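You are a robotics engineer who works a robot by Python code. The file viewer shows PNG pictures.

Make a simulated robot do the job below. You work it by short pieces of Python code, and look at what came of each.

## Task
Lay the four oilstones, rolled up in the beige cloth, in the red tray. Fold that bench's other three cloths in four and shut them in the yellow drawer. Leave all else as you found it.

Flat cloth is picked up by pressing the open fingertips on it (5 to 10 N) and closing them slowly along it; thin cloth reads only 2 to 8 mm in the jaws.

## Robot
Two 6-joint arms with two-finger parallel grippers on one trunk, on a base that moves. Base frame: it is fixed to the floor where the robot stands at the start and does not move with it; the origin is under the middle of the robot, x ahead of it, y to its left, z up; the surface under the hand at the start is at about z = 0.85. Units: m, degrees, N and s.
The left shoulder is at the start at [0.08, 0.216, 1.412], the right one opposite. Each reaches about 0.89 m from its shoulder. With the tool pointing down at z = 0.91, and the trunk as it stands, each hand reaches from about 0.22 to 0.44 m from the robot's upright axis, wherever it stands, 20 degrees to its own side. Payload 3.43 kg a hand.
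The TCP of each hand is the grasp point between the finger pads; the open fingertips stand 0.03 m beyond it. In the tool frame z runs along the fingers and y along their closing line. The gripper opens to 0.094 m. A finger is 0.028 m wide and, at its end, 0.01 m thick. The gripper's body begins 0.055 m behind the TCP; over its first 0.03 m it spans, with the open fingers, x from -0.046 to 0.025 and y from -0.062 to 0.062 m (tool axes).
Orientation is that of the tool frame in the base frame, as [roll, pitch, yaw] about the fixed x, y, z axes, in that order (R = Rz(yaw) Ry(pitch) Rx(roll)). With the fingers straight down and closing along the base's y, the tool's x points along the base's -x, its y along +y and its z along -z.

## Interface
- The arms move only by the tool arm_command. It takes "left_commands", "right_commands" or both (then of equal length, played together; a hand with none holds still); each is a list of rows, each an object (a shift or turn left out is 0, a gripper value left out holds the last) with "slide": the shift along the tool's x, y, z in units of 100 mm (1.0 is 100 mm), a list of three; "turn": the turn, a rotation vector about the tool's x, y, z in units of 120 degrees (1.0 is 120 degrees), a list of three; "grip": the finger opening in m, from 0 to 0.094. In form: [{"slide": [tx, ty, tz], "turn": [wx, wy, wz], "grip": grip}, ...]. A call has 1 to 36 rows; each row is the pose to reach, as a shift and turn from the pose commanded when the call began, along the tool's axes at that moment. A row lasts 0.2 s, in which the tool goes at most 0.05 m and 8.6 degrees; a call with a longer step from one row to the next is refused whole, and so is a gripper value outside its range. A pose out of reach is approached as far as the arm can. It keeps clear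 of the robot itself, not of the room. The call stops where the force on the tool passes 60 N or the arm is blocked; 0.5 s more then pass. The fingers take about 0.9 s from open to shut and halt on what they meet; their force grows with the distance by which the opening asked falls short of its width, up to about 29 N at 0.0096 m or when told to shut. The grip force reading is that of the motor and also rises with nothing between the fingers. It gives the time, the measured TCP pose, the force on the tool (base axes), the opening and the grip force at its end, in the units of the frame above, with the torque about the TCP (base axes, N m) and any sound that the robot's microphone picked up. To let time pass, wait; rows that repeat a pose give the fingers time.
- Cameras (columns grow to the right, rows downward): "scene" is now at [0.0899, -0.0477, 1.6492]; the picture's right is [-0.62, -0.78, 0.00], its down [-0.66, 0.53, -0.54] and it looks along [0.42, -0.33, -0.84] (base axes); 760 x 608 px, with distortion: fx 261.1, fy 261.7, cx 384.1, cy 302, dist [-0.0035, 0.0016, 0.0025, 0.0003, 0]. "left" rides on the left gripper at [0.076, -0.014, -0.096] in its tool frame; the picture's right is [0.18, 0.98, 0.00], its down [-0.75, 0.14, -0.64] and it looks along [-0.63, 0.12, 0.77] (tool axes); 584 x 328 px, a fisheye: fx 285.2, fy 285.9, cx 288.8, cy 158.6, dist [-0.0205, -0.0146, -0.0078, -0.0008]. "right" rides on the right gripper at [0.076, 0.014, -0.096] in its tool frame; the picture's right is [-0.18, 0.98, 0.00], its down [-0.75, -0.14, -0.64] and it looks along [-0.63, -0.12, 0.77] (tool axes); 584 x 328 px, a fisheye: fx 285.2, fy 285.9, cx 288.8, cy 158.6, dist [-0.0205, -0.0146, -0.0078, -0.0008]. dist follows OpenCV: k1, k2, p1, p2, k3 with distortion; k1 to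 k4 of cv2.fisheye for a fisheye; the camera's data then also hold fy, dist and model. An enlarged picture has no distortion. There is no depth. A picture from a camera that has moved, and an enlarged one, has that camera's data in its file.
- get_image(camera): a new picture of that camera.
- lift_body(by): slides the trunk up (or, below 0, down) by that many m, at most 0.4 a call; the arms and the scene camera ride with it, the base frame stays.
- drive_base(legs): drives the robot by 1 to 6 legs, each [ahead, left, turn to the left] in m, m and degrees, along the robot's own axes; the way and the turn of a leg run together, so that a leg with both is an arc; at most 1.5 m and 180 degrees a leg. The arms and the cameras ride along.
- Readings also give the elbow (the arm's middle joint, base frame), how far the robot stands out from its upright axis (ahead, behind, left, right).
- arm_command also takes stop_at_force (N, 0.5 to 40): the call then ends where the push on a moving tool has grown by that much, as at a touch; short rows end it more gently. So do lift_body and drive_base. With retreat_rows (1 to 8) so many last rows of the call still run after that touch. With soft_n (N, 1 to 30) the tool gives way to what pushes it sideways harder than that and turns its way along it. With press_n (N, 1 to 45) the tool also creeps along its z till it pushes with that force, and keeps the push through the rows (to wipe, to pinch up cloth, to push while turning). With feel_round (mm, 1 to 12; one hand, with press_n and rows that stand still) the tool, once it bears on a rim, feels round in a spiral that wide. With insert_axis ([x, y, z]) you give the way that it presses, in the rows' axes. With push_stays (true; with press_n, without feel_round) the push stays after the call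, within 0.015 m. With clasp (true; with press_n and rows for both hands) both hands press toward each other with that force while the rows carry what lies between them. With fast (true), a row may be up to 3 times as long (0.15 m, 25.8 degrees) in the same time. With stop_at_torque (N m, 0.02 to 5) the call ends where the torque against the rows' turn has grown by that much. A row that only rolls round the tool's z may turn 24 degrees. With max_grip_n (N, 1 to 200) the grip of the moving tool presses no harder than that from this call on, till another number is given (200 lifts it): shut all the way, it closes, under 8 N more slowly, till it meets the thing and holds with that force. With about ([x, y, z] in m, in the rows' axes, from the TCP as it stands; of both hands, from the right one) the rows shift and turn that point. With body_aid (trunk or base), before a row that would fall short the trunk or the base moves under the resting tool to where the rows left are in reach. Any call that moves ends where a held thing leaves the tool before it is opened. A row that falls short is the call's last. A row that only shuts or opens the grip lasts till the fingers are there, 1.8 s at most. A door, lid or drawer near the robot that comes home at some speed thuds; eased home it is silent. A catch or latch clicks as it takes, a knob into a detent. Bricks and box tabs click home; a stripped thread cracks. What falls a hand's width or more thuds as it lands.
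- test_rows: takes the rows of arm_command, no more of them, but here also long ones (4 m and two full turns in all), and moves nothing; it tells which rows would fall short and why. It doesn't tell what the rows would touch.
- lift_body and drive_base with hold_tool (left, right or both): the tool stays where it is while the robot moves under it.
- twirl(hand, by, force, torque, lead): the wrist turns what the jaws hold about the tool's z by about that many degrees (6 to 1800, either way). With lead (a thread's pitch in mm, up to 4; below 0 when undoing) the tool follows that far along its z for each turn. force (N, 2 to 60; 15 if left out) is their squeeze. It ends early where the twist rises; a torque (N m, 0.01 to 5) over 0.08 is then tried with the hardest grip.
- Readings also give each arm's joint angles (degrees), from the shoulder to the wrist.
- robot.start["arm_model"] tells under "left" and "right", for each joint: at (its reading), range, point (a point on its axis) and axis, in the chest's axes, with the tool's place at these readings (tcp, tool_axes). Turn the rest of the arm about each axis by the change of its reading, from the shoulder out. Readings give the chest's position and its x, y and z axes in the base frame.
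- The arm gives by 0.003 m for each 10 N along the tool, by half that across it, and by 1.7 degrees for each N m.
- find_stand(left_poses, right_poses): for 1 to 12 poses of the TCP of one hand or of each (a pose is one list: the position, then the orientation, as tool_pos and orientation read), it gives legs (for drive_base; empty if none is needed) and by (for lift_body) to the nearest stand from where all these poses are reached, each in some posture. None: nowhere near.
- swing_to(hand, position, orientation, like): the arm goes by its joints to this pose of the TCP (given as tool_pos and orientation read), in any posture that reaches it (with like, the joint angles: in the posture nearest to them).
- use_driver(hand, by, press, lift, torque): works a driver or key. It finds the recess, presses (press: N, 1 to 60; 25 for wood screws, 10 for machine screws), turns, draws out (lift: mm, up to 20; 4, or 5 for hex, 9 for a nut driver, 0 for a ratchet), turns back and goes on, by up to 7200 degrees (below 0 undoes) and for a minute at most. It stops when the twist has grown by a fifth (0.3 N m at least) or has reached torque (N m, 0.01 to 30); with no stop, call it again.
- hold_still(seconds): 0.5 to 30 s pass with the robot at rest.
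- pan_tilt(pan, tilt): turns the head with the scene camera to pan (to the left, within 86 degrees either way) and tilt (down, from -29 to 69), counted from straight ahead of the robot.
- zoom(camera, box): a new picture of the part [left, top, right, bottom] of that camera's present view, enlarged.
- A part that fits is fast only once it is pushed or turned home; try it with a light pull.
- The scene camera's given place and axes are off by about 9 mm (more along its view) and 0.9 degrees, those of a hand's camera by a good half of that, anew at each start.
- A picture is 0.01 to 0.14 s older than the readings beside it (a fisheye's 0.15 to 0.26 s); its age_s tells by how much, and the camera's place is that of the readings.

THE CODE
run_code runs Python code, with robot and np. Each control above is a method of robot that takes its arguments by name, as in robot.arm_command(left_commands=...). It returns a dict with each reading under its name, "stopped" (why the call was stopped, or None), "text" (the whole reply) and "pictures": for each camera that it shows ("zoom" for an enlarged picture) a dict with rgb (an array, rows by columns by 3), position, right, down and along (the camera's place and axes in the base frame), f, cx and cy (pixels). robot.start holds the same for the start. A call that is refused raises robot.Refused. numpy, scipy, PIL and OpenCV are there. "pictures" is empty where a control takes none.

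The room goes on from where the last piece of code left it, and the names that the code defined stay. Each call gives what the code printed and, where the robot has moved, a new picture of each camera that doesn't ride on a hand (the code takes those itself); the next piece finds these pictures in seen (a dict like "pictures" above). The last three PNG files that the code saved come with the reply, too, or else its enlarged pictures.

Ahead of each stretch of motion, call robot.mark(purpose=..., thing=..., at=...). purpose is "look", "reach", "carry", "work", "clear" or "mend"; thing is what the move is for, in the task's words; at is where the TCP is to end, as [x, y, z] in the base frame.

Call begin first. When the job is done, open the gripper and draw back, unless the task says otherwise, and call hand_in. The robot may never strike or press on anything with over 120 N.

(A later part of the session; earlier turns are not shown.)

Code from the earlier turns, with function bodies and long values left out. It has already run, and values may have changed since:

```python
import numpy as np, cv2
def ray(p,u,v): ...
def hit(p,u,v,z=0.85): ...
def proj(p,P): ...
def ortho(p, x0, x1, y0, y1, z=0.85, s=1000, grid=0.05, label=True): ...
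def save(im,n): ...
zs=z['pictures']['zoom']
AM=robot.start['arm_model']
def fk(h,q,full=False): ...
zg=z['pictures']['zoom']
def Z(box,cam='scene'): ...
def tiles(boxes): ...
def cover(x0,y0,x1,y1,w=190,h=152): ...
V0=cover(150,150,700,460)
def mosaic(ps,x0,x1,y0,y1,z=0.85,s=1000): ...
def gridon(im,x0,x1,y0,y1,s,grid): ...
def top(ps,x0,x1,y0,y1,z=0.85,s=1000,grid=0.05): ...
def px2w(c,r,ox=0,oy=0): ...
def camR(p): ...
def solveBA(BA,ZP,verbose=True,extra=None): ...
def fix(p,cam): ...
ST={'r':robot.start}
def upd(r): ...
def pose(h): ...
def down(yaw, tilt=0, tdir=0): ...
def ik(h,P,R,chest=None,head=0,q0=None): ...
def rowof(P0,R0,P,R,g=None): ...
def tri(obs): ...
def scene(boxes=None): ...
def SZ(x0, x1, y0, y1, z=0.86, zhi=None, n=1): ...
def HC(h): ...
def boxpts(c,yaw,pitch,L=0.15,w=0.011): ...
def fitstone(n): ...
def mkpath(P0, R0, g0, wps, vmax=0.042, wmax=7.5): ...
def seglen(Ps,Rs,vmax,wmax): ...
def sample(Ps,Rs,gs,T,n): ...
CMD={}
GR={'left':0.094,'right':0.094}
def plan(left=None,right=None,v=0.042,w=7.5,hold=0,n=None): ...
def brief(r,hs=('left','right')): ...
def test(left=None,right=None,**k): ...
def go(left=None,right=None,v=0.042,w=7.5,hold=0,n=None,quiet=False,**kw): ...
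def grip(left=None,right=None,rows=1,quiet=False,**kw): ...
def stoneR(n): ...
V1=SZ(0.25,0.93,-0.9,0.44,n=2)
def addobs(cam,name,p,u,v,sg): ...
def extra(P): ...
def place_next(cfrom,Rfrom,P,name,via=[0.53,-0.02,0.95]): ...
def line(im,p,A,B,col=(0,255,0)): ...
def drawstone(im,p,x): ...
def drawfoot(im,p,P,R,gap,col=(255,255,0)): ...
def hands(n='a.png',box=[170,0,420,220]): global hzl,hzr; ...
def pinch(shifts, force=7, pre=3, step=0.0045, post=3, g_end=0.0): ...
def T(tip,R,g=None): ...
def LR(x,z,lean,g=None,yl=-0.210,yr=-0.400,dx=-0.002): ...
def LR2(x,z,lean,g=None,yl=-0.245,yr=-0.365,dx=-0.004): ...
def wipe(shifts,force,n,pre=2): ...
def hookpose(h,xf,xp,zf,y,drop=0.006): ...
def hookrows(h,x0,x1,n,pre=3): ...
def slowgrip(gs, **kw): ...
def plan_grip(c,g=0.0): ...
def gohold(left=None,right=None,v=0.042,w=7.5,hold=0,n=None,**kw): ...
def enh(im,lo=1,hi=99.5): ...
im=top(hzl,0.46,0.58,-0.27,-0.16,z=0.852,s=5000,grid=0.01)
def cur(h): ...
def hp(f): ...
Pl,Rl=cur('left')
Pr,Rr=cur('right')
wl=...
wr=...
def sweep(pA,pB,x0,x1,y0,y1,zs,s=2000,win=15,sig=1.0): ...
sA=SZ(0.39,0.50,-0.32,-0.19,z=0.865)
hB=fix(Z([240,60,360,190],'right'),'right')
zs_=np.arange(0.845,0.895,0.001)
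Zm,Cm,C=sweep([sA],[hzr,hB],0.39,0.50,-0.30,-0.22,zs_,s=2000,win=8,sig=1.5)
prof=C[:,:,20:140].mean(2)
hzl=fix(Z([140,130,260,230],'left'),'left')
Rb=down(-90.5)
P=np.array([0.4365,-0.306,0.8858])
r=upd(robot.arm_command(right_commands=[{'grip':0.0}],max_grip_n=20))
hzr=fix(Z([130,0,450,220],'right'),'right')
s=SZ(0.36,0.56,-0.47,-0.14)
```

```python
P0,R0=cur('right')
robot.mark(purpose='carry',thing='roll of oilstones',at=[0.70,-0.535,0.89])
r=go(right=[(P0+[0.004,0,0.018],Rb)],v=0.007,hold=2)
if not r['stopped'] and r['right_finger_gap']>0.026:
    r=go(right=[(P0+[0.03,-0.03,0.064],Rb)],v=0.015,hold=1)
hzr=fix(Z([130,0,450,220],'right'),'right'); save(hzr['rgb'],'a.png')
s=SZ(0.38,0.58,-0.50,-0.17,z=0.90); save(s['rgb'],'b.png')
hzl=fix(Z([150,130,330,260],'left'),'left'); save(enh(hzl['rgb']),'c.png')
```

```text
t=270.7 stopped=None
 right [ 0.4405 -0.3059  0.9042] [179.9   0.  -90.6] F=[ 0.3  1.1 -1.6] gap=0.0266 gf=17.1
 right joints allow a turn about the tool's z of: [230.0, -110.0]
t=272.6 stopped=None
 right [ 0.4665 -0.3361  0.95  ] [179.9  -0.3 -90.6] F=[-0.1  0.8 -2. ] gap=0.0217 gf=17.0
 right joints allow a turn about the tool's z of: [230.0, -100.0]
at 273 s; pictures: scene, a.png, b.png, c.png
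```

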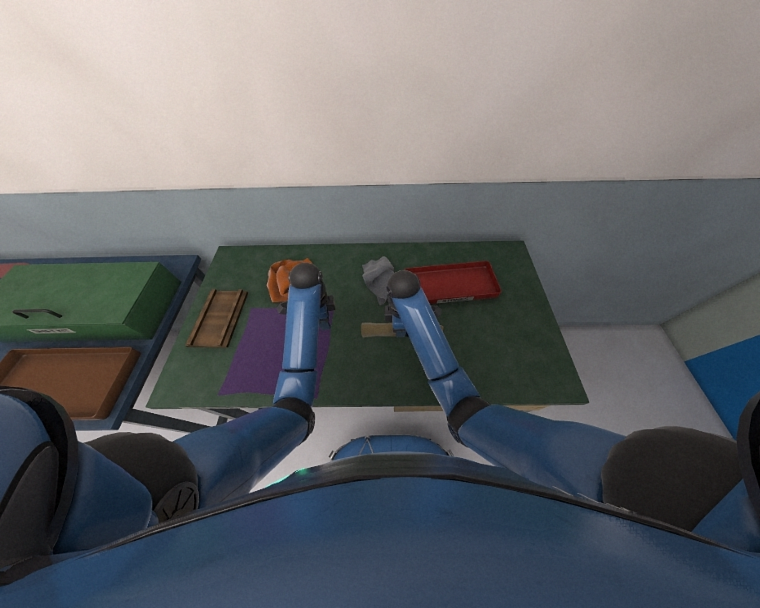

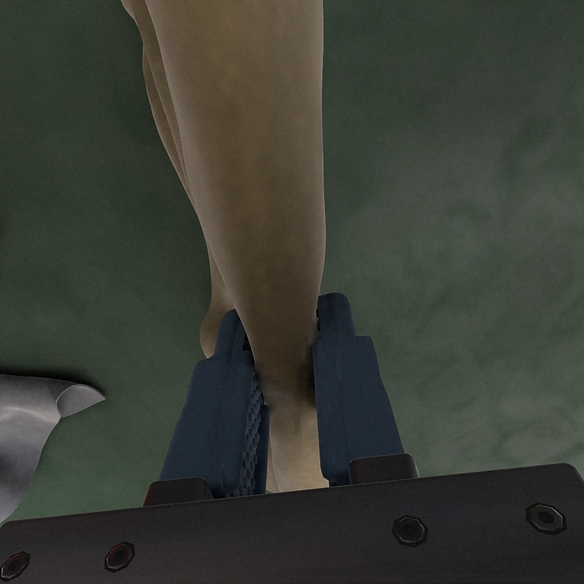

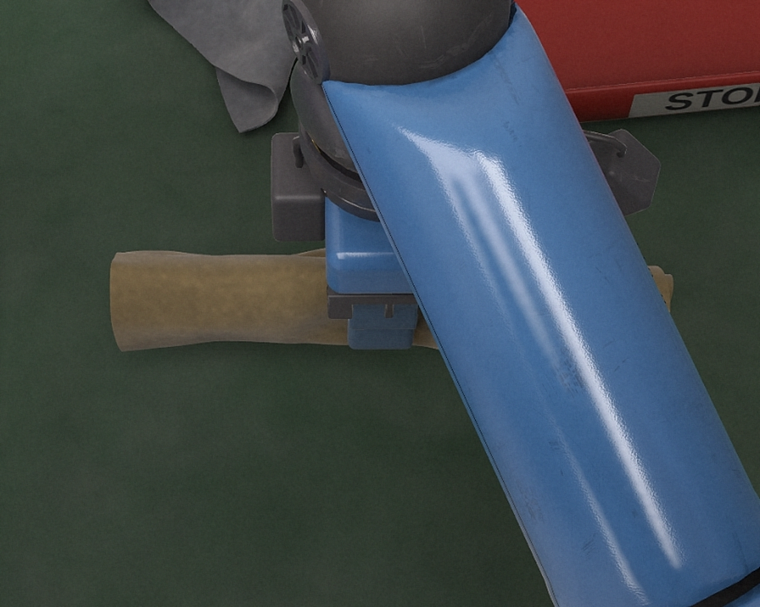

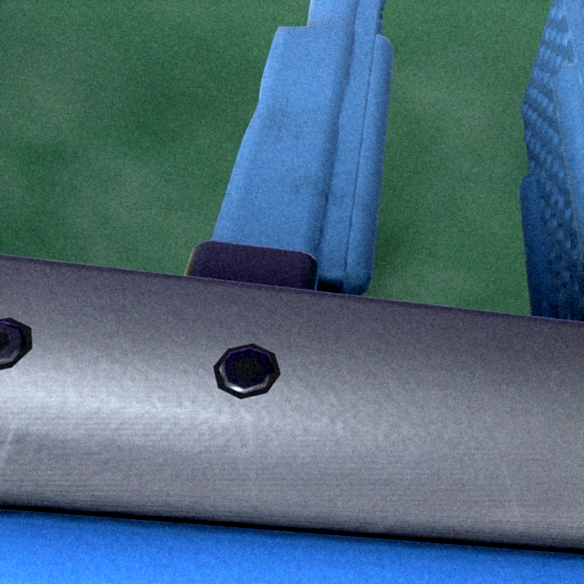

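```python
Rt_=down(-84,9,6)
wp=[([0.56,-0.45,0.962],down(-87,6,0)),([0.650,-0.538,0.958],Rt_),([0.668,-0.537,0.926],Rt_)]
t=test(right=wp+[([0.692,-0.534,0.89],Rt_)],v=0.04)
if 'short' not in t['text']:
    r=go(right=wp,v=0.04)
hzr=fix(Z([100,0,480,240],'right'),'right'); save(hzr['rgb'],'a.png')
s=SZ(0.58,0.80,-0.73,-0.36,z=0.87); save(s['rgb'],'b.png')
```

```text
11 rows: every row is in reach
t=275.4 stopped=None
 right [ 0.6675 -0.5374  0.9262] [-171.1   -0.1  -84.2] F=[ 1.2 -0.5 -3.4] gap=0.0217 gf=17.0
 right joints allow a turn about the tool's z of: [270.0, -70.0]
at 277 s; pictures: scene, a.png, b.png
```

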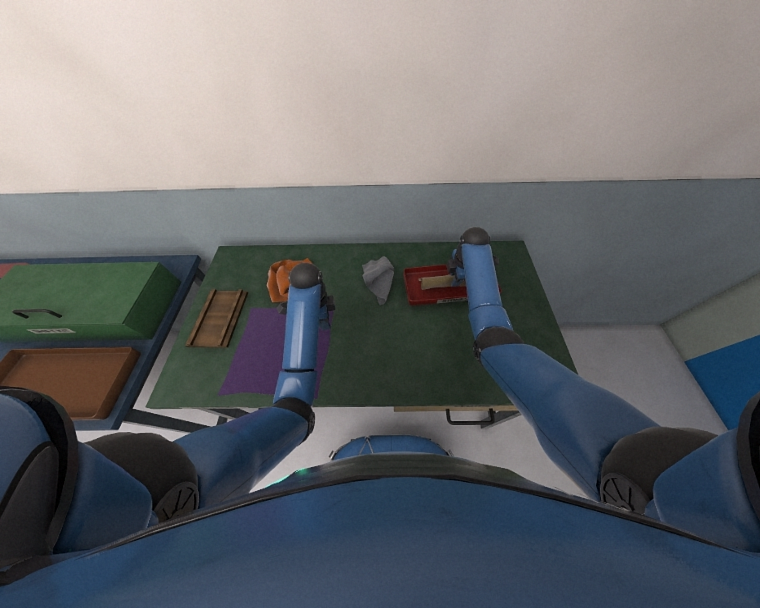

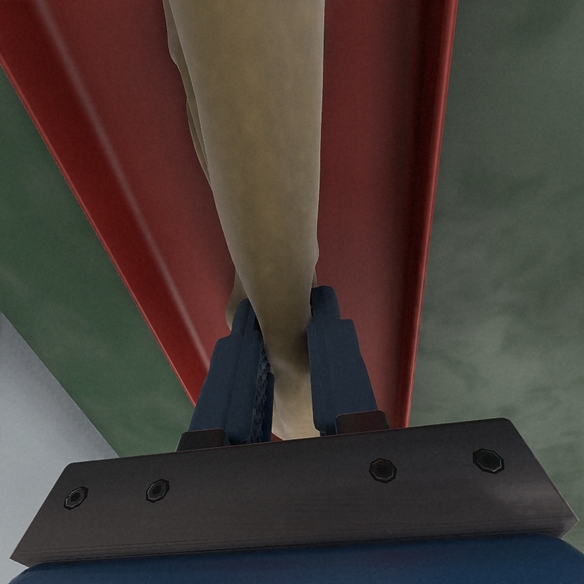

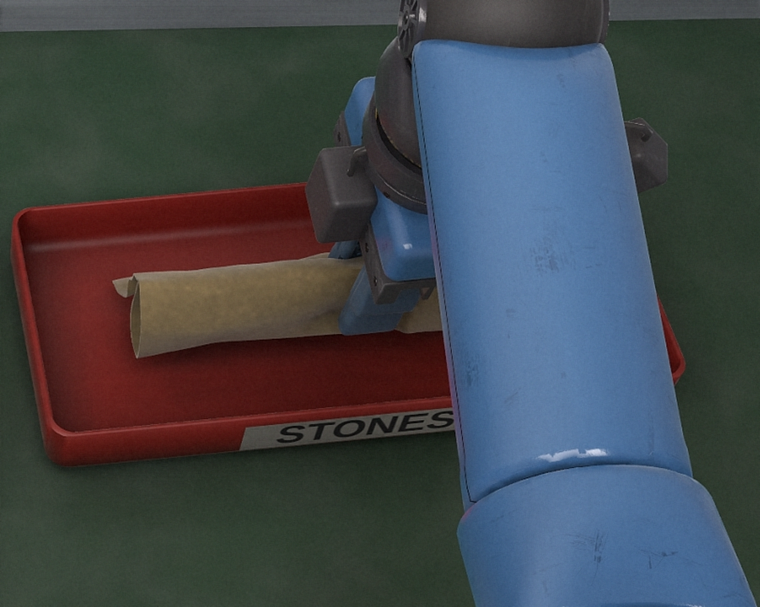

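```python
Rt2=down(-84,12,6)
wp=[([0.680,-0.536,0.916],down(-84,10,6)),([0.697,-0.534,0.905],Rt2),([0.704,-0.533,0.894],Rt2),([0.705,-0.533,0.886],Rt2)]
t=test(right=wp,v=0.008)
if 'short' not in t['text']:
    r=go(right=wp,v=0.006,stop_at_force=6)
hzr=fix(Z([100,0,480,240],'right'),'right'); save(hzr['rgb'],'a.png')
s=SZ(0.58,0.80,-0.73,-0.36,z=0.87); save(s['rgb'],'b.png')
```

```text
9 rows: every row is in reach
t=284.2 stopped=stopped in row 10 (right hand): the force on the tool changed by as much as was asked; the commanded pose now lies on the row's line, as far along as the tool got
 right [ 0.7024 -0.5335  0.9002] [-168.2   -0.3  -84.3] F=[ 0.8  0.3 -0.3] gap=0.0217 gf=16.4
 right joints allow a turn about the tool's z of: [270.0, -70.0]
 stopped in row 10 (right hand): the force on the tool changed by as much as was asked; the commanded pose now lies on the row's line, as far along as the tool got
at 286 s; pictures: scene, a.png, b.png
```

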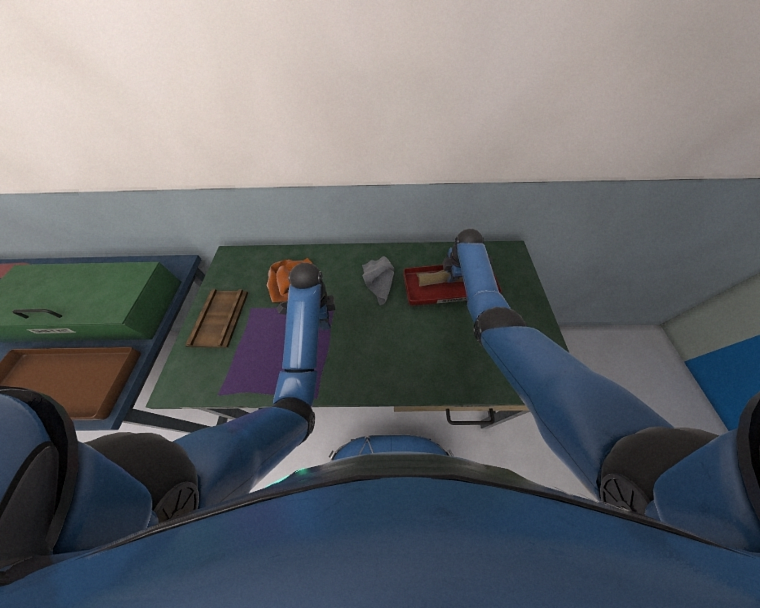

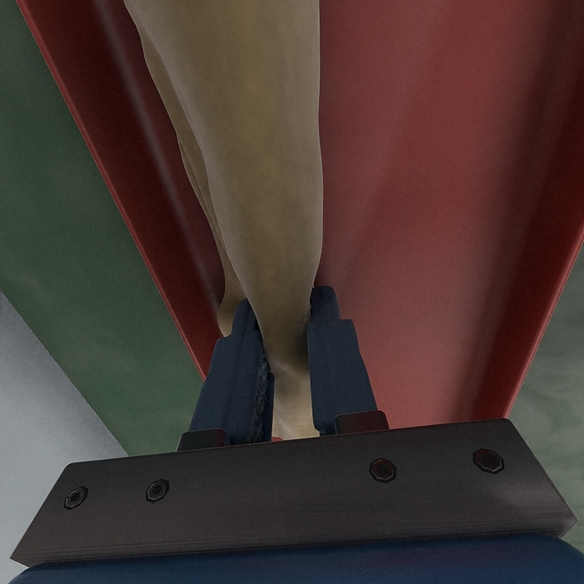

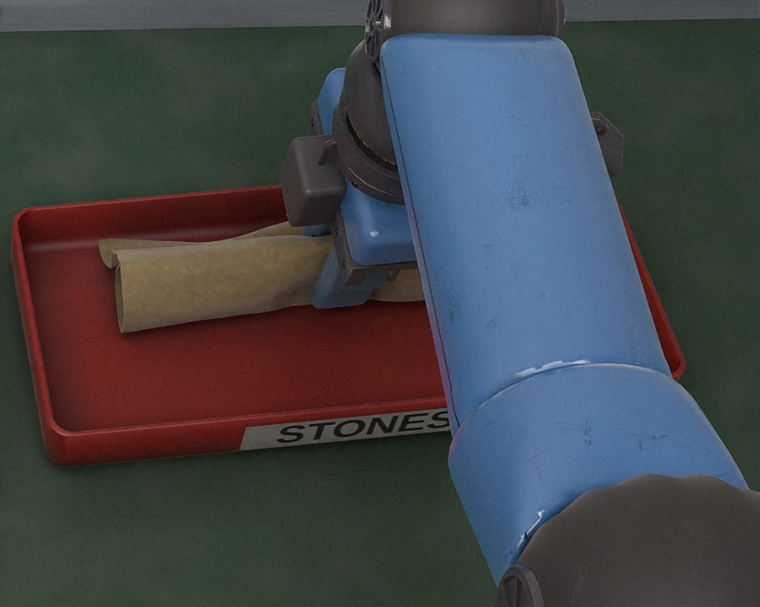

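```python
robot.mark(purpose='clear',thing='roll of oilstones',at=[0.52,-0.60,0.95])
P0,R0=cur('right')
c={'right_commands':[rowof(P0,R0,P0+np.array([0,0,-0.0008*min(i,3)]),R0,g) for i,g in enumerate([0.025,0.029,0.033,0.038,0.044,0.052])]}
r=upd(robot.arm_command(**c,max_grip_n=200)); GR['right']=0.052; CMD.pop('right',None); brief(r,['right'])
P0,R0=cur('right')
go(right=[(P0+[-0.008,0,0.04],R0),([0.64,-0.55,0.96],down(-86,8,0))],v=0.03,hold=1)
hzr=fix(Z([100,0,480,240],'right'),'right'); save(hzr['rgb'],'a.png')
s=SZ(0.58,0.80,-0.73,-0.36,z=0.87); save(s['rgb'],'b.png')
```

```text
t=287.7 stopped=None
 right [ 0.7029 -0.5336  0.8977] [-168.2   -0.3  -84.3] F=[ 0.8  0.9 -0.2] gap=0.0517 gf=0.0
 right joints allow a turn about the tool's z of: [270.0, -70.0]
t=289.6 stopped=None
 right [ 0.6396 -0.5502  0.9592] [-171.8   -0.3  -85.7] F=[1.4 0.8 0.4] gap=0.0517 gf=0.0
 right joints allow a turn about the tool's z of: [270.0, -70.0]
at 291 s; pictures: scene, a.png, b.png
```

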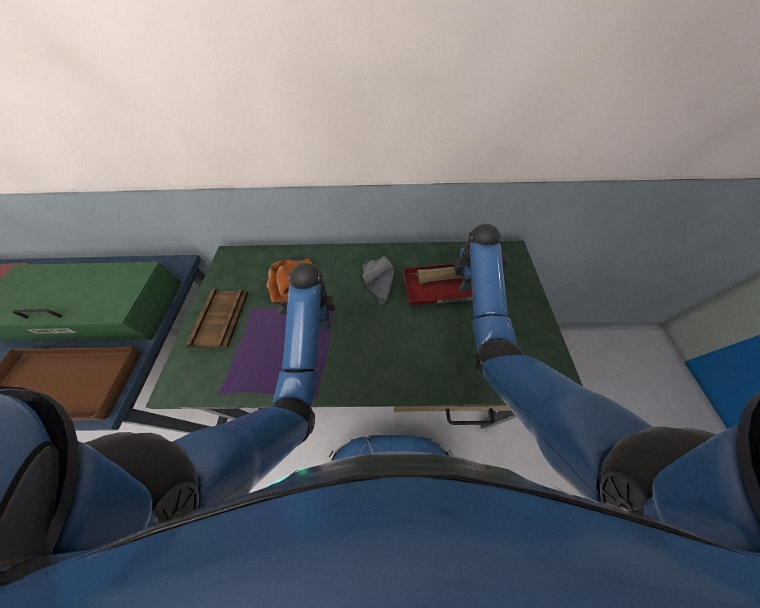

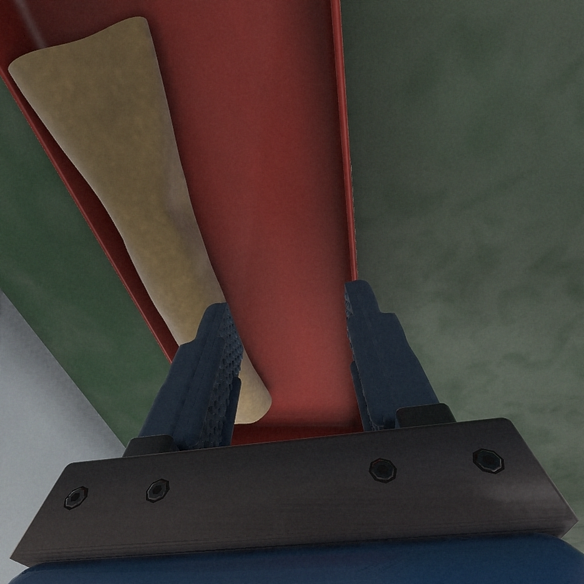

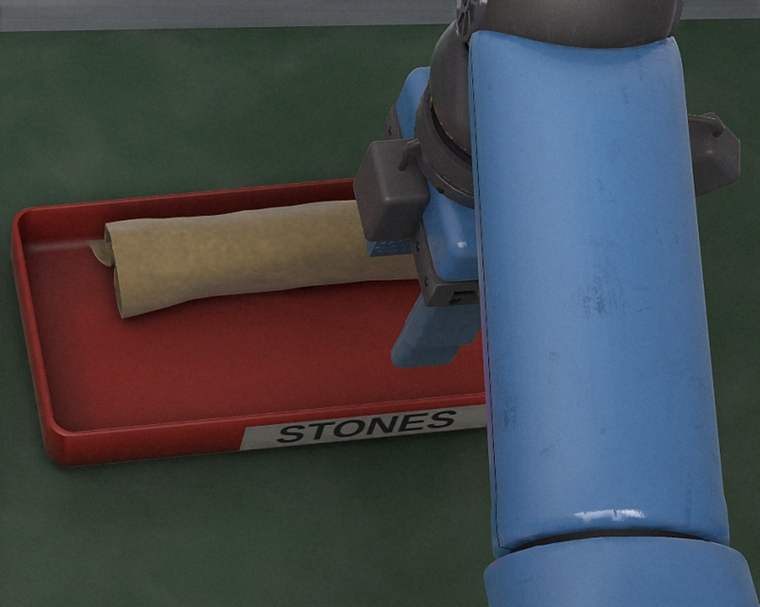

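```python
s=SZ(0.66,0.78,-0.47,-0.38,z=0.87); save(enh(s['rgb']),'a.png')
d0=fix(Z([385,385,555,450]),'scene'); save(d0['rgb'],'b.png')
V=SZ(0.25,0.93,-0.9,0.44,n=2)
save(top(V,0.2,0.95,-0.95,0.45,s=1000,grid=0.05),'c.png')
```

```text
at 292 s; pictures: a.png, b.png, c.png
```

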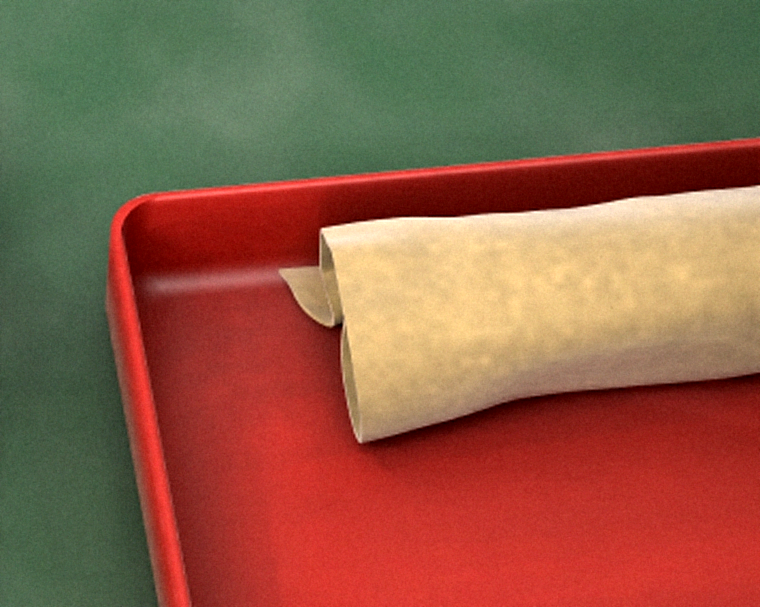

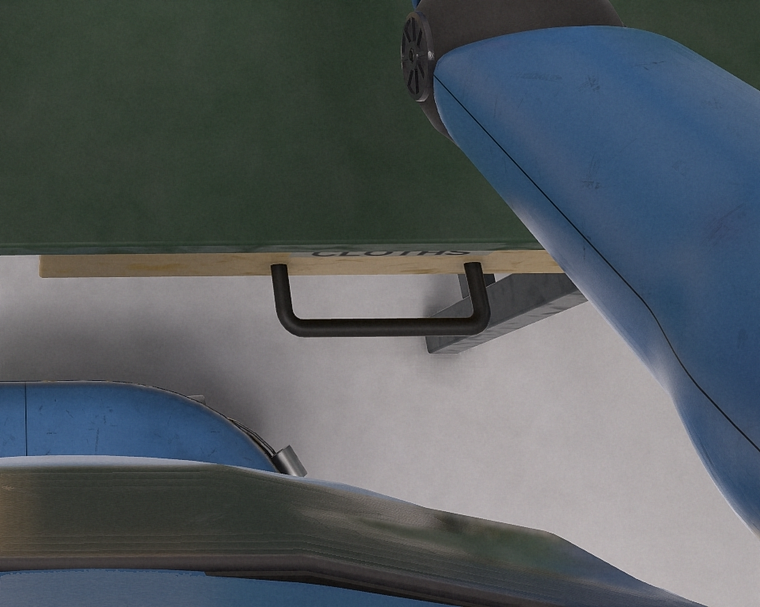

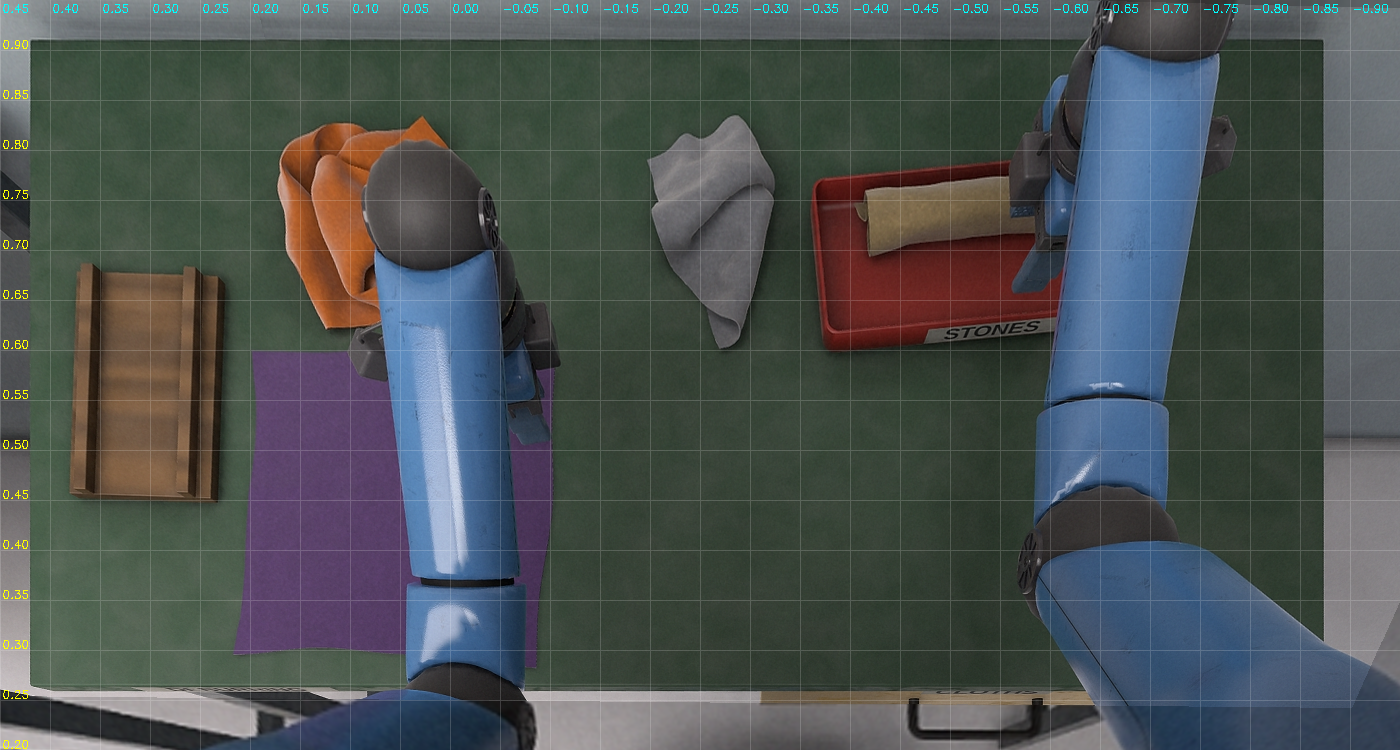

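```python
g1=SZ(0.59,0.84,-0.36,-0.17,z=0.86); save(enh(g1['rgb']),'a.png')
hr_=HC('right'); hl_=HC('left')
print(proj(hr_,[[0.70,-0.27,0.87]]),proj(hl_,[[0.70,-0.27,0.87]]))
save(np.vstack([hl_['rgb'],hr_['rgb']]),'b.png')
V0f=[fix(p,'scene') for p in V0]; V1f=[fix(p,'scene') for p in V1]
save(np.hstack([enh(top(v,0.58,0.86,-0.37,-0.17,z=0.86,s=2200,grid=0.02)) for v in ([fix(zg,'scene')],V1f,[g1])]),'c.png')
```

```text
[[276.6622 268.5066]] [[388.399  253.3444]]
at 292 s; pictures: a.png, b.png, c.png
```

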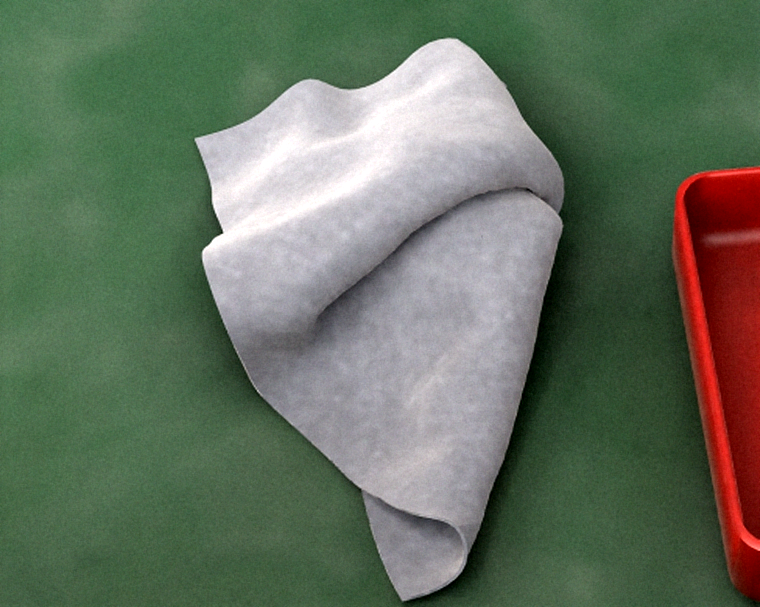

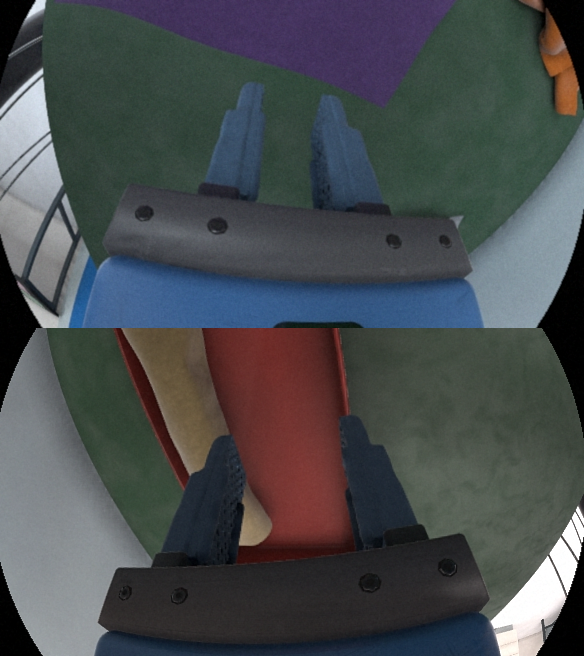

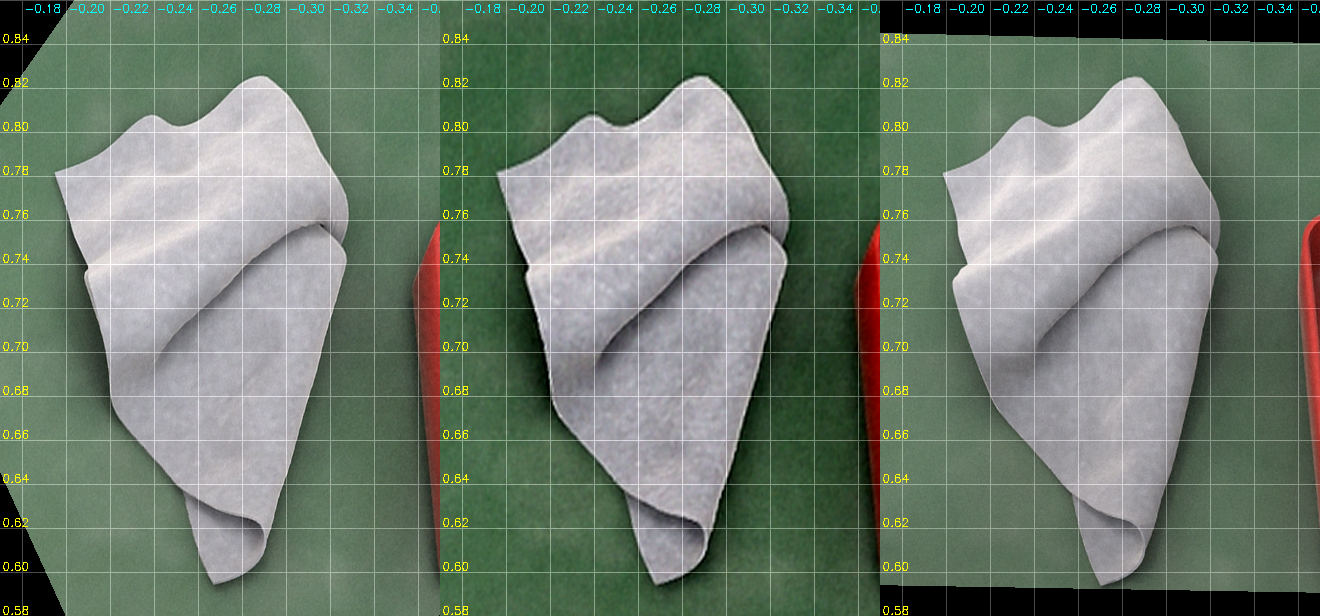

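```python
s=scene()
save(s['rgb'],'a.png')
g1=SZ(0.52,0.90,-0.40,-0.12)
save(g1['rgb'],'b.png')
print(ST['r']['text'])
```

```text
clock: 289.6
left_tool_pos: [0.5005, -0.1003, 0.9452]
left_orientation: [179.9, 0.1, 99.6]
left_contact_force: [-2.5, 3.2, 0.7]
left_moment: [-0.41, -0.62, 0.14]
left_finger_gap: 0.0289
left_gripper_force: 0.1
left_joint angles: [-1.7, 12.0, 0.0, 100.2, 0.0, -112.0, -78.7]
left_elbow: [0.191, -0.091, 1.065]
right_tool_pos: [0.6396, -0.5502, 0.9592]
right_orientation: [-171.8, -0.3, -85.7]
right_contact_force: [1.4, 0.8, 0.4]
right_moment: [-0.06, 0.19, -0.04]
right_finger_gap: 0.0517
right_gripper_force: 0.0
right_joint angles: [3.5, 30.1, 0.0, 74.8, 0.8, -96.7, -97.7]
right_elbow: [0.294, -0.532, 1.117]
right joints allow a turn about the tool's z of: [270.0, -70.0]
trunk travel left (down, up): [-0.743, 0.097]
robot x, y, heading: [-0.0013, -0.3047, -0.0]
stands out: [0.68, 0.34, 0.34, 0.35]
chest position: [0.0009, -0.3037, 1.4115]
chest axes: [[1.0, 0.0014, -0.0006], [-0.0014, 1.0, 0.0], [0.0006, 0.0, 1.0]]
head pan, tilt: [-0.1, 57.9]
at 292 s; pictures: a.png, b.png
```

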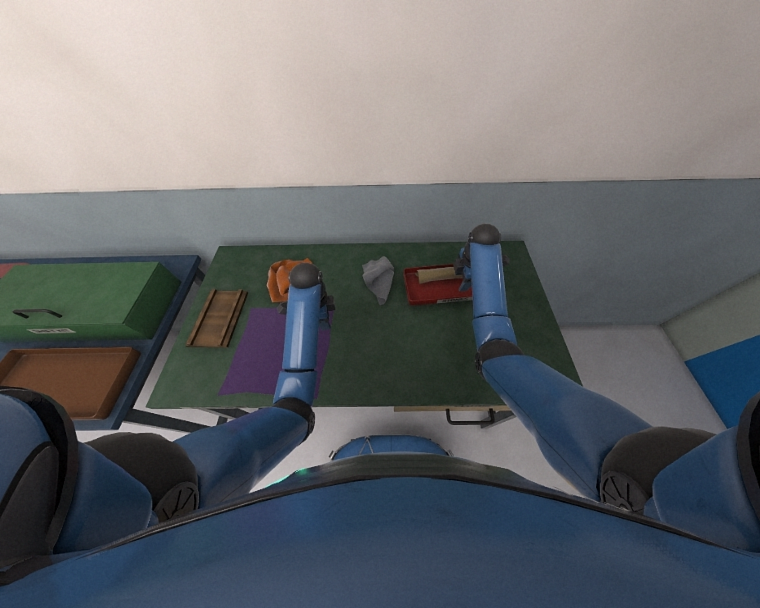

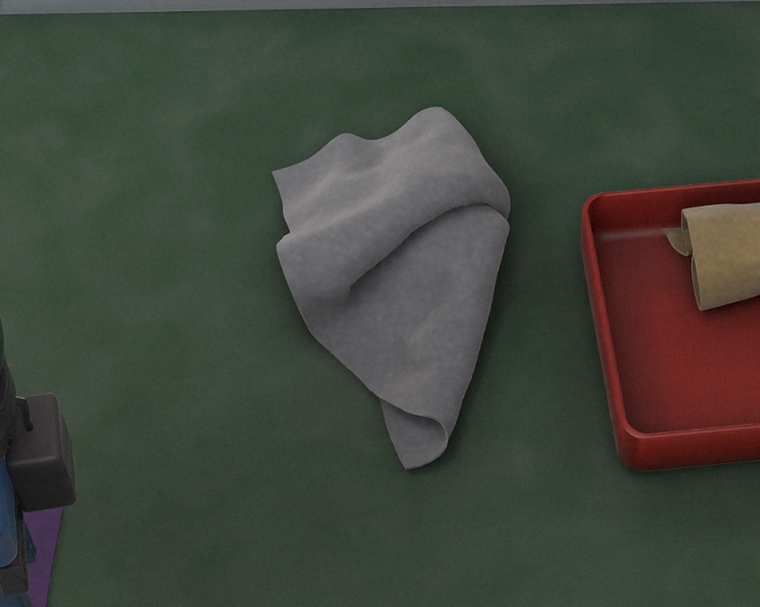

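```python
a=SZ(0.74,0.87,-0.33,-0.17)
b=SZ(0.57,0.70,-0.33,-0.19)
save(np.hstack([enh(a['rgb']),enh(b['rgb'])]),'a.png')
G=SZ(0.55,0.90,-0.38,-0.15,n=2)
save(top(G,0.55,0.90,-0.38,-0.15,z=0.855,s=2500),'b.png')
l=HC('left'); r=HC('right')
save(np.hstack([l['rgb'],r['rgb']]),'c.png')
```

```text
at 292 s; pictures: a.png, b.png, c.png
```

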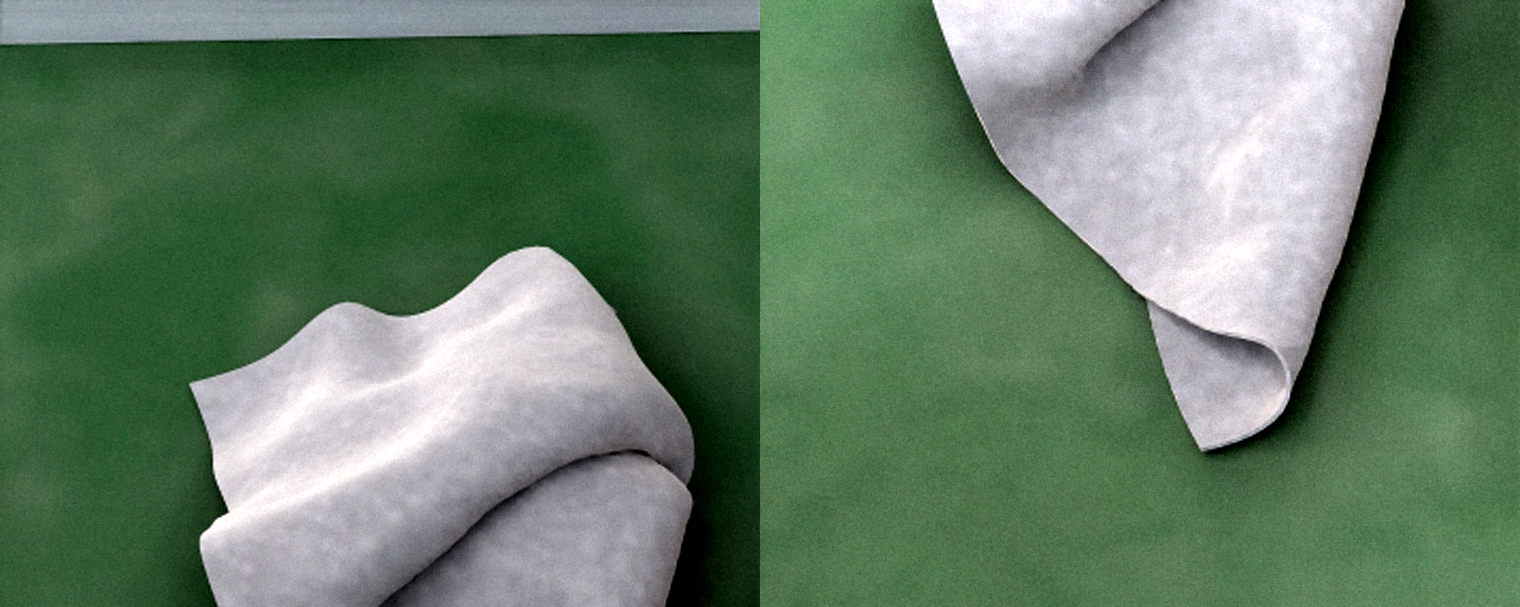

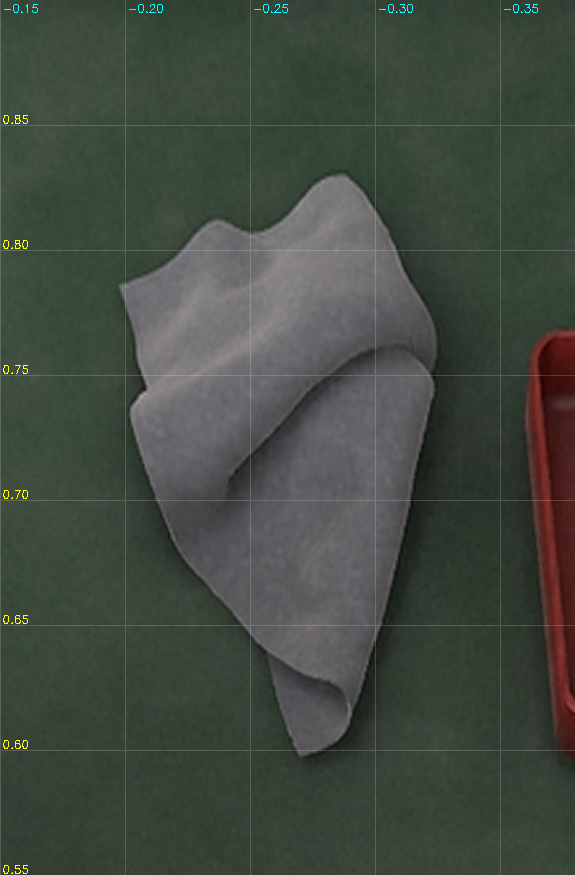

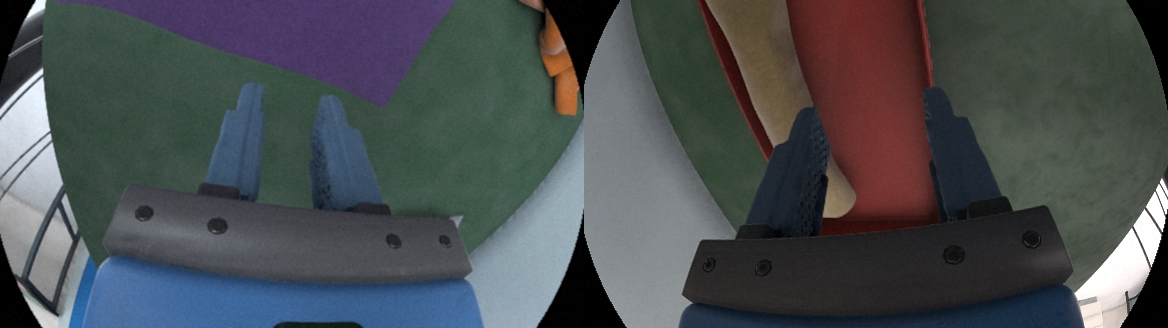

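```python
print(type(V0f),len(V0f),type(V1f),len(V1f), zg['position'], zg['f'])
zgf=fix(zg,'scene')
print(zgf['position'],g1['position'])
x0,x1,y0,y1=0.57,0.86,-0.35,-0.17
ims=[top(v,x0,x1,y0,y1,z=0.85,s=2500) for v in (zgf,V1f,g1)]
save(np.hstack([np.array(i) for i in ims]),'a.png')
for k in AM['left']: print(k,AM['left'][k])
```

```text
<class 'list'> 9 <class 'list'> 7 [ 0.0703 -0.0862  1.6757] 1979.2
[ 0.0778 -0.0864  1.6771] [ 0.1099 -0.297   1.649 ]
at [-35.92, 20.66, 0.0, 94.43, 0.01, -115.1, 35.92]
range [[-107.0, 107.0], [-66.0, 124.0], [0.0, 0.0], [2.0, 147.0], [-164.0, 164.0], [-115.0, 115.0], [-172.0, 172.0]]
point [[0.0797, 0.2158, 0.1021], [0.0797, 0.2158, 0.0002], [0.1108, 0.1933, -0.1015], [0.2114, 0.1204, -0.3258], [0.2986, 0.0572, -0.3163], [0.457, -0.0575, -0.2247], [0.457, -0.0575, -0.2947]]
axis [[-0.0002, 0.0001, 1.0], [-0.5867, -0.8098, 0.0], [0.0, 0.0, 0.0], [-0.5867, -0.8098, 0.0], [-0.7333, 0.5313, -0.4241], [-0.5868, -0.8098, 0.0001], [0.0001, 0.0001, 1.0]]
slides [False, False, False, False, False, False, False]
tcp [0.4569, -0.0575, -0.4297]
tool_axes [[-1.0, 0.0002, 0.0001], [0.0002, 1.0, -0.0001], [-0.0001, -0.0001, -1.0]]
at 292 s; pictures: a.png
```

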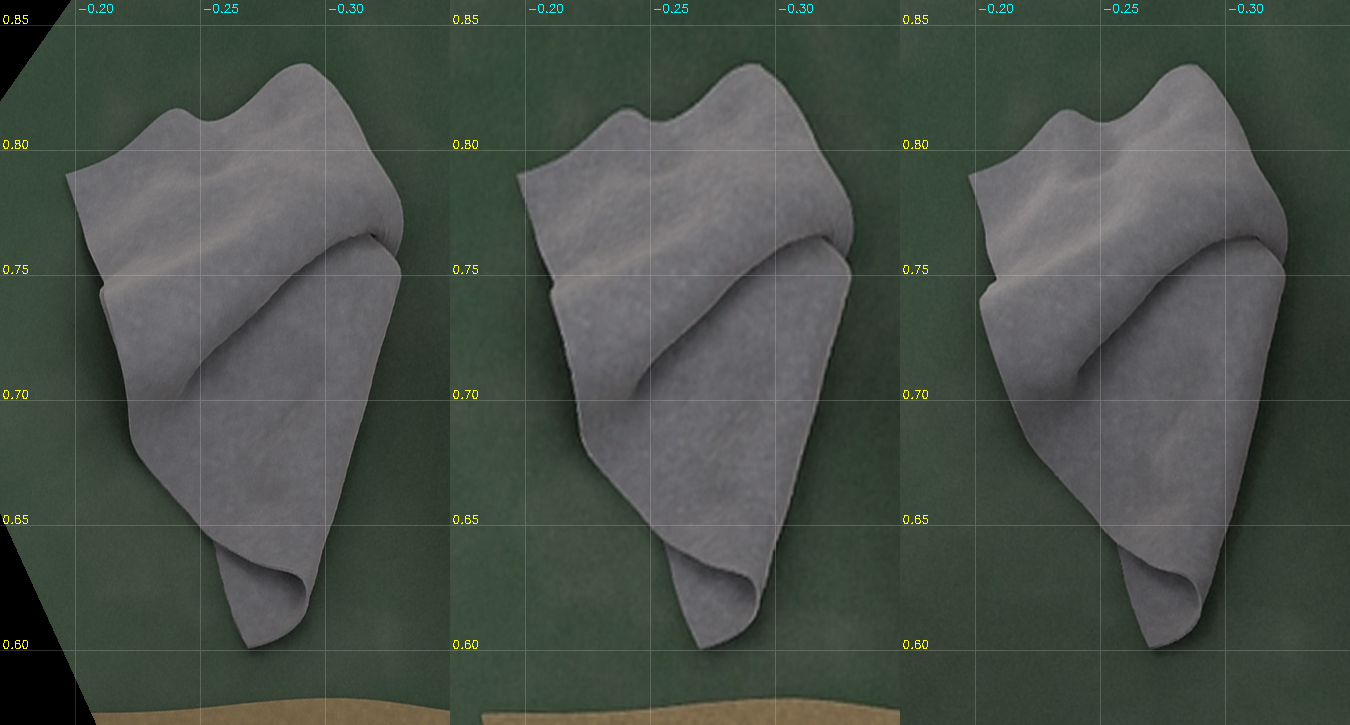

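```python
import matplotlib
zs=np.arange(0.846,0.905,0.002)
H,Cf,_=sweep(zgf,g1,x0,x1,y0,y1,zs,s=2500,win=22,sig=1.2)
def hcol(H,Cf,lo=0.85,hi=0.90,th=0.3):
    im=cv2.applyColorMap((np.clip((H-lo)/(hi-lo),0,1)*255).astype(np.uint8),cv2.COLORMAP_JET)[:,:,::-1].copy()
    im[Cf<th]=0; return im
im=gridon(hcol(H,Cf),x0,x1,y0,y1,2500,0.05)
save(np.hstack([np.array(im),np.array(top(g1,x0,x1,y0,y1,z=0.86,s=2500))]),'a.png')
for x in np.arange(0.81,0.59,-0.01):
    print('%.2f'%x,' '.join('%3d'%round((H[int((x1-x)*2500),int((y1-y)*2500)]-0.85)*1000) if Cf[int((x1-x)*2500),int((y1-y)*2500)]>0.3 else '  .' for y in np.arange(-0.19,-0.34,-0.01)))
```

```text
Traceback (most recent call last):
  File "code102", line 1, in <module>
    import matplotlib
ModuleNotFoundError: No module named 'matplotlib'
at 292 s; pictures: none, as the robot has not moved
```

```python
zs=np.arange(0.846,0.905,0.002)
H,Cf,_=sweep(zgf,g1,x0,x1,y0,y1,zs,s=2500,win=22,sig=1.2)
def hcol(H,Cf,lo=0.85,hi=0.90,th=0.3):
    im=cv2.applyColorMap((np.clip((H-lo)/(hi-lo),0,1)*255).astype(np.uint8),cv2.COLORMAP_JET)[:,:,::-1].copy()
    im[Cf<th]=0; return im
im=gridon(hcol(H,Cf),x0,x1,y0,y1,2500,0.05)
save(np.hstack([np.array(im),np.array(top(g1,x0,x1,y0,y1,z=0.86,s=2500))]),'a.png')
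print('    ',' '.join('%3d'%round(-y*100) for y in np.arange(-0.19,-0.34,-0.01)))
for x in np.arange(0.81,0.59,-0.01):
    print('%.2f'%x,' '.join('%3d'%round((H[int((x1-x)*2500),int((y1-y)*2500)]-0.85)*1000) if Cf[int((x1-x)*2500),int((y1-y)*2500)]>0.3 else '  .' for y in np.arange(-0.19,-0.34,-0.01)))
```

```text
Traceback (most recent call last):
  File "code103", line 2, in <module>
    H,Cf,_=sweep(zgf,g1,x0,x1,y0,y1,zs,s=2500,win=22,sig=1.2)
           ~~~~~^^^^^^^^^^^^^^^^^^^^^^^^^^^^^^^^^^^^^^^^^^^^^
  File "code90", line 5, in sweep
    a=mosaic(pA,x0,x1,y0,y1,z,s).astype(np.float32).mean(2); b=mosaic(pB,x0,x1,y0,y1,z,s).astype(np.float32).mean(2)
      ~~~~~~^^^^^^^^^^^^^^^^^^^^
  File "code7", line 8, in mosaic
    uv=proj(p,P).astype(np.float32); h,w=p['rgb'].shape[:2]
       ~~~~^^^^^
  File "code2", line 25, in proj
    P=np.atleast_2d(np.array(P,float))-np.array(p['position'])
                                                ~^^^^^^^^^^^^
TypeError: string indices must be integers, not 'str'
at 292 s; pictures: none, as the robot has not moved
```

```python
H,Cf,_=sweep([zgf],[g1],x0,x1,y0,y1,zs,s=2500,win=22,sig=1.2)
def hcol(H,Cf,lo=0.85,hi=0.90,th=0.3):
    im=cv2.applyColorMap((np.clip((H-lo)/(hi-lo),0,1)*255).astype(np.uint8),cv2.COLORMAP_JET)[:,:,::-1].copy()
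    im[Cf<th]=0; return im
im=gridon(hcol(H,Cf),x0,x1,y0,y1,2500,0.05)
save(np.hstack([np.array(im),np.array(top(g1,x0,x1,y0,y1,z=0.86,s=2500))]),'a.png')
print('    ',' '.join('%3d'%round(-y*100) for y in np.arange(-0.19,-0.34,-0.01)))
for x in np.arange(0.81,0.59,-0.01):
    print('%.2f'%x,' '.join('%3d'%round((H[int((x1-x)*2500),int((y1-y)*2500)]-0.85)*1000) if Cf[int((x1-x)*2500),int((y1-y)*2500)]>0.3 else '  .' for y in np.arange(-0.19,-0.34,-0.01)))
```

```text
19  20  21  22  23  24  25  26  27  28  29  30  31  32  33  34
0.81   .  -4  -4   6  10  14  12  10  14  16  22  24  24   .   .  -4
0.80  -4  -4  -4   2   8  14  12   8  12  20  26  26  28   .   .  -2
0.79  -4  -4  -4   0   6  16  16  14  18  26  28  28  28  26   .   .
0.78  -4  -4  -4   4  10  16  18  20  26  32  32  28  30  30   .   .
0.77  -2  -2  -2   6  16  20  22  24   .  38  38  30  32  34  28   .
0.76   2   2   2  14  20  26  28  34   .  42  42  36  34  34  32   .
0.75   6   6   6  18  22  30  34  40   .  48  48  24  36  28  26   .
0.74   .  12  10  12  24  32  38  44  50  52  52  34  28  24  22   .
0.73   .  20  20  20  30  40  44  50  52  38  40  36  28  24  24   .
0.72  28  28  26  28  38  46  48  52  40  40  40  38  22  22  22   .
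0.71  -4  34  34  36  44  48  50  34  40  40  34  34  18  20  20   .
0.70   .  36  36  36  46  46  30  32  36  40  28  30  16  16  16   .
0.69  20  36  36  36  42  26  28   4  10  14  24  10  12  12  10   .
0.68   .  36  30   6   0  -2  -2   2   8  14  18   8   8   8   .   .
0.67  -2   .   8   0  -2  -2  -4  -2   4  18  18   6   6   6   .   .
0.66   .   .   .   2  -2  -4  -2  -2   2   8  16   4   4   4   .   .
0.65   .   .   .   .   0  -2  -2   0   2  12   6   4   4   4   .   .
0.64   .   .   .   .   .   0  -2   2   6  12   4   4   4   .   .   .
0.63   .   .   .   .  -4   .  -4  -4  10  16   6   4   4   .   .   .
0.62   .   .   6   6   6   .  -4  -4  -4  18   8   6   4  -2  -4   .
0.61   .   .   .   .   .   .  -2  -4  -4  -2   6   8   .  -4  -4   .
0.60   .   .   .   .  30   .   .  -2  -2  -4   0   6   .   0  -4   .
0.59   .   .   .   .   .   .   .   4   2   4   8   .   .   .   .   .
at 292 s; pictures: a.png
```

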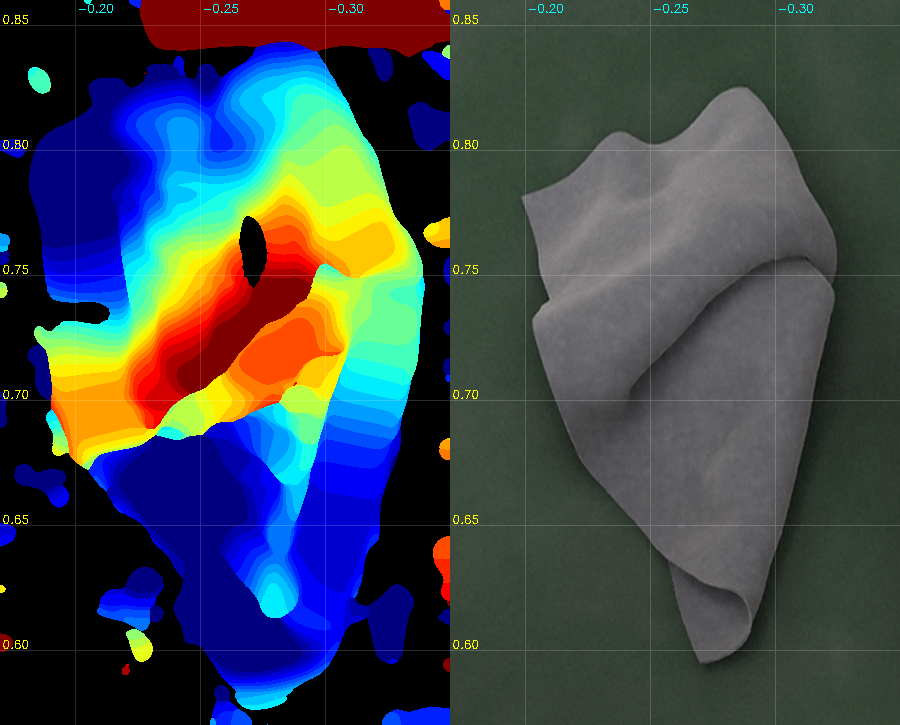

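```python
def feas(h,tip,R,chest):
    # closed-form check of the 6-joint arm (elbow down)
    P=np.array(tip,float)-R.apply([0,0,0.03]); z=R.apply([0,0,1]); W=P-0.205*z
    S=np.array(chest)+[0.0797,0.2158*(1 if h=='left' else -1),0]
    L1=np.linalg.norm(np.array(AM['left']['point'][3])-AM['left']['point'][1]); L2=np.linalg.norm(np.array(AM['left']['point'][5])-AM['left']['point'][3])
    d=W-S; r=np.hypot(d[0],d[1]); D=np.linalg.norm(d)
    return W,r,D,L1,L2
print(feas('left',[0.5,-0.1,0.915],down(100),[0,-0.304,1.4115]))
q0=[-10,20,0,90,0,-90,0]
for cz in (1.4115,1.50):
    print('chest',cz)
    for z in (0.86,0.93,1.0,1.08,1.16,1.2):
        row=[]
        for x in (0.28,0.34,0.40,0.46,0.52,0.58,0.64):
            ok=[]
            for a in range(-40,91,10):
                R=down(180,a,0); P=T([x,0.14,z],R)[0]
                q,e,el=ik('left',P,R,chest=[0,0,cz],q0=q0)
                if e<0.01: ok.append(a)
            row.append('%4d..%-3d'%(min(ok),max(ok)) if ok else '    -    ')
        print('%.2f'%z,' '.join(row))
```

```text
(array([ 0.5 , -0.1 ,  1.15]), np.float64(0.42046561096004037), np.float64(0.4951500580632097), np.float64(0.3643103759159214), np.float64(0.3196701112084144))
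chest 1.4115
0.86  -10..70   -10..90   -10..90   -10..90   -30..90   -20..90   -10..90 
0.93   10..70    10..90    10..90    10..90     0..90   -30..90   -10..90 
1.00   50..70    20..90    20..90    20..90    20..90    10..90   -20..90 
1.08     -       80..90    70..90    30..90    30..90    30..90    20..90 
1.16     -         -       90..90    80..90    40..90    40..90    30..90 
1.20     -         -         -       90..90    50..90    50..90    40..90 
chest 1.5
0.86  -30..70   -40..90   -40..90   -30..90   -20..90   -10..80    10..70 
0.93  -10..70   -10..90   -10..90   -40..90   -30..90   -20..90     0..90 
1.00    0..70     0..90     0..90     0..90     0..90   -20..90   -10..90 
1.08   50..70    20..90    20..90    20..90    10..90    10..90   -20..90 
1.16   70..70    70..90    70..90    30..90    30..90    20..90    20..90 
1.20     -       80..90    80..90    40..90    40..90    30..90    20..90
at 292 s; pictures: none, as the robot has not moved
```

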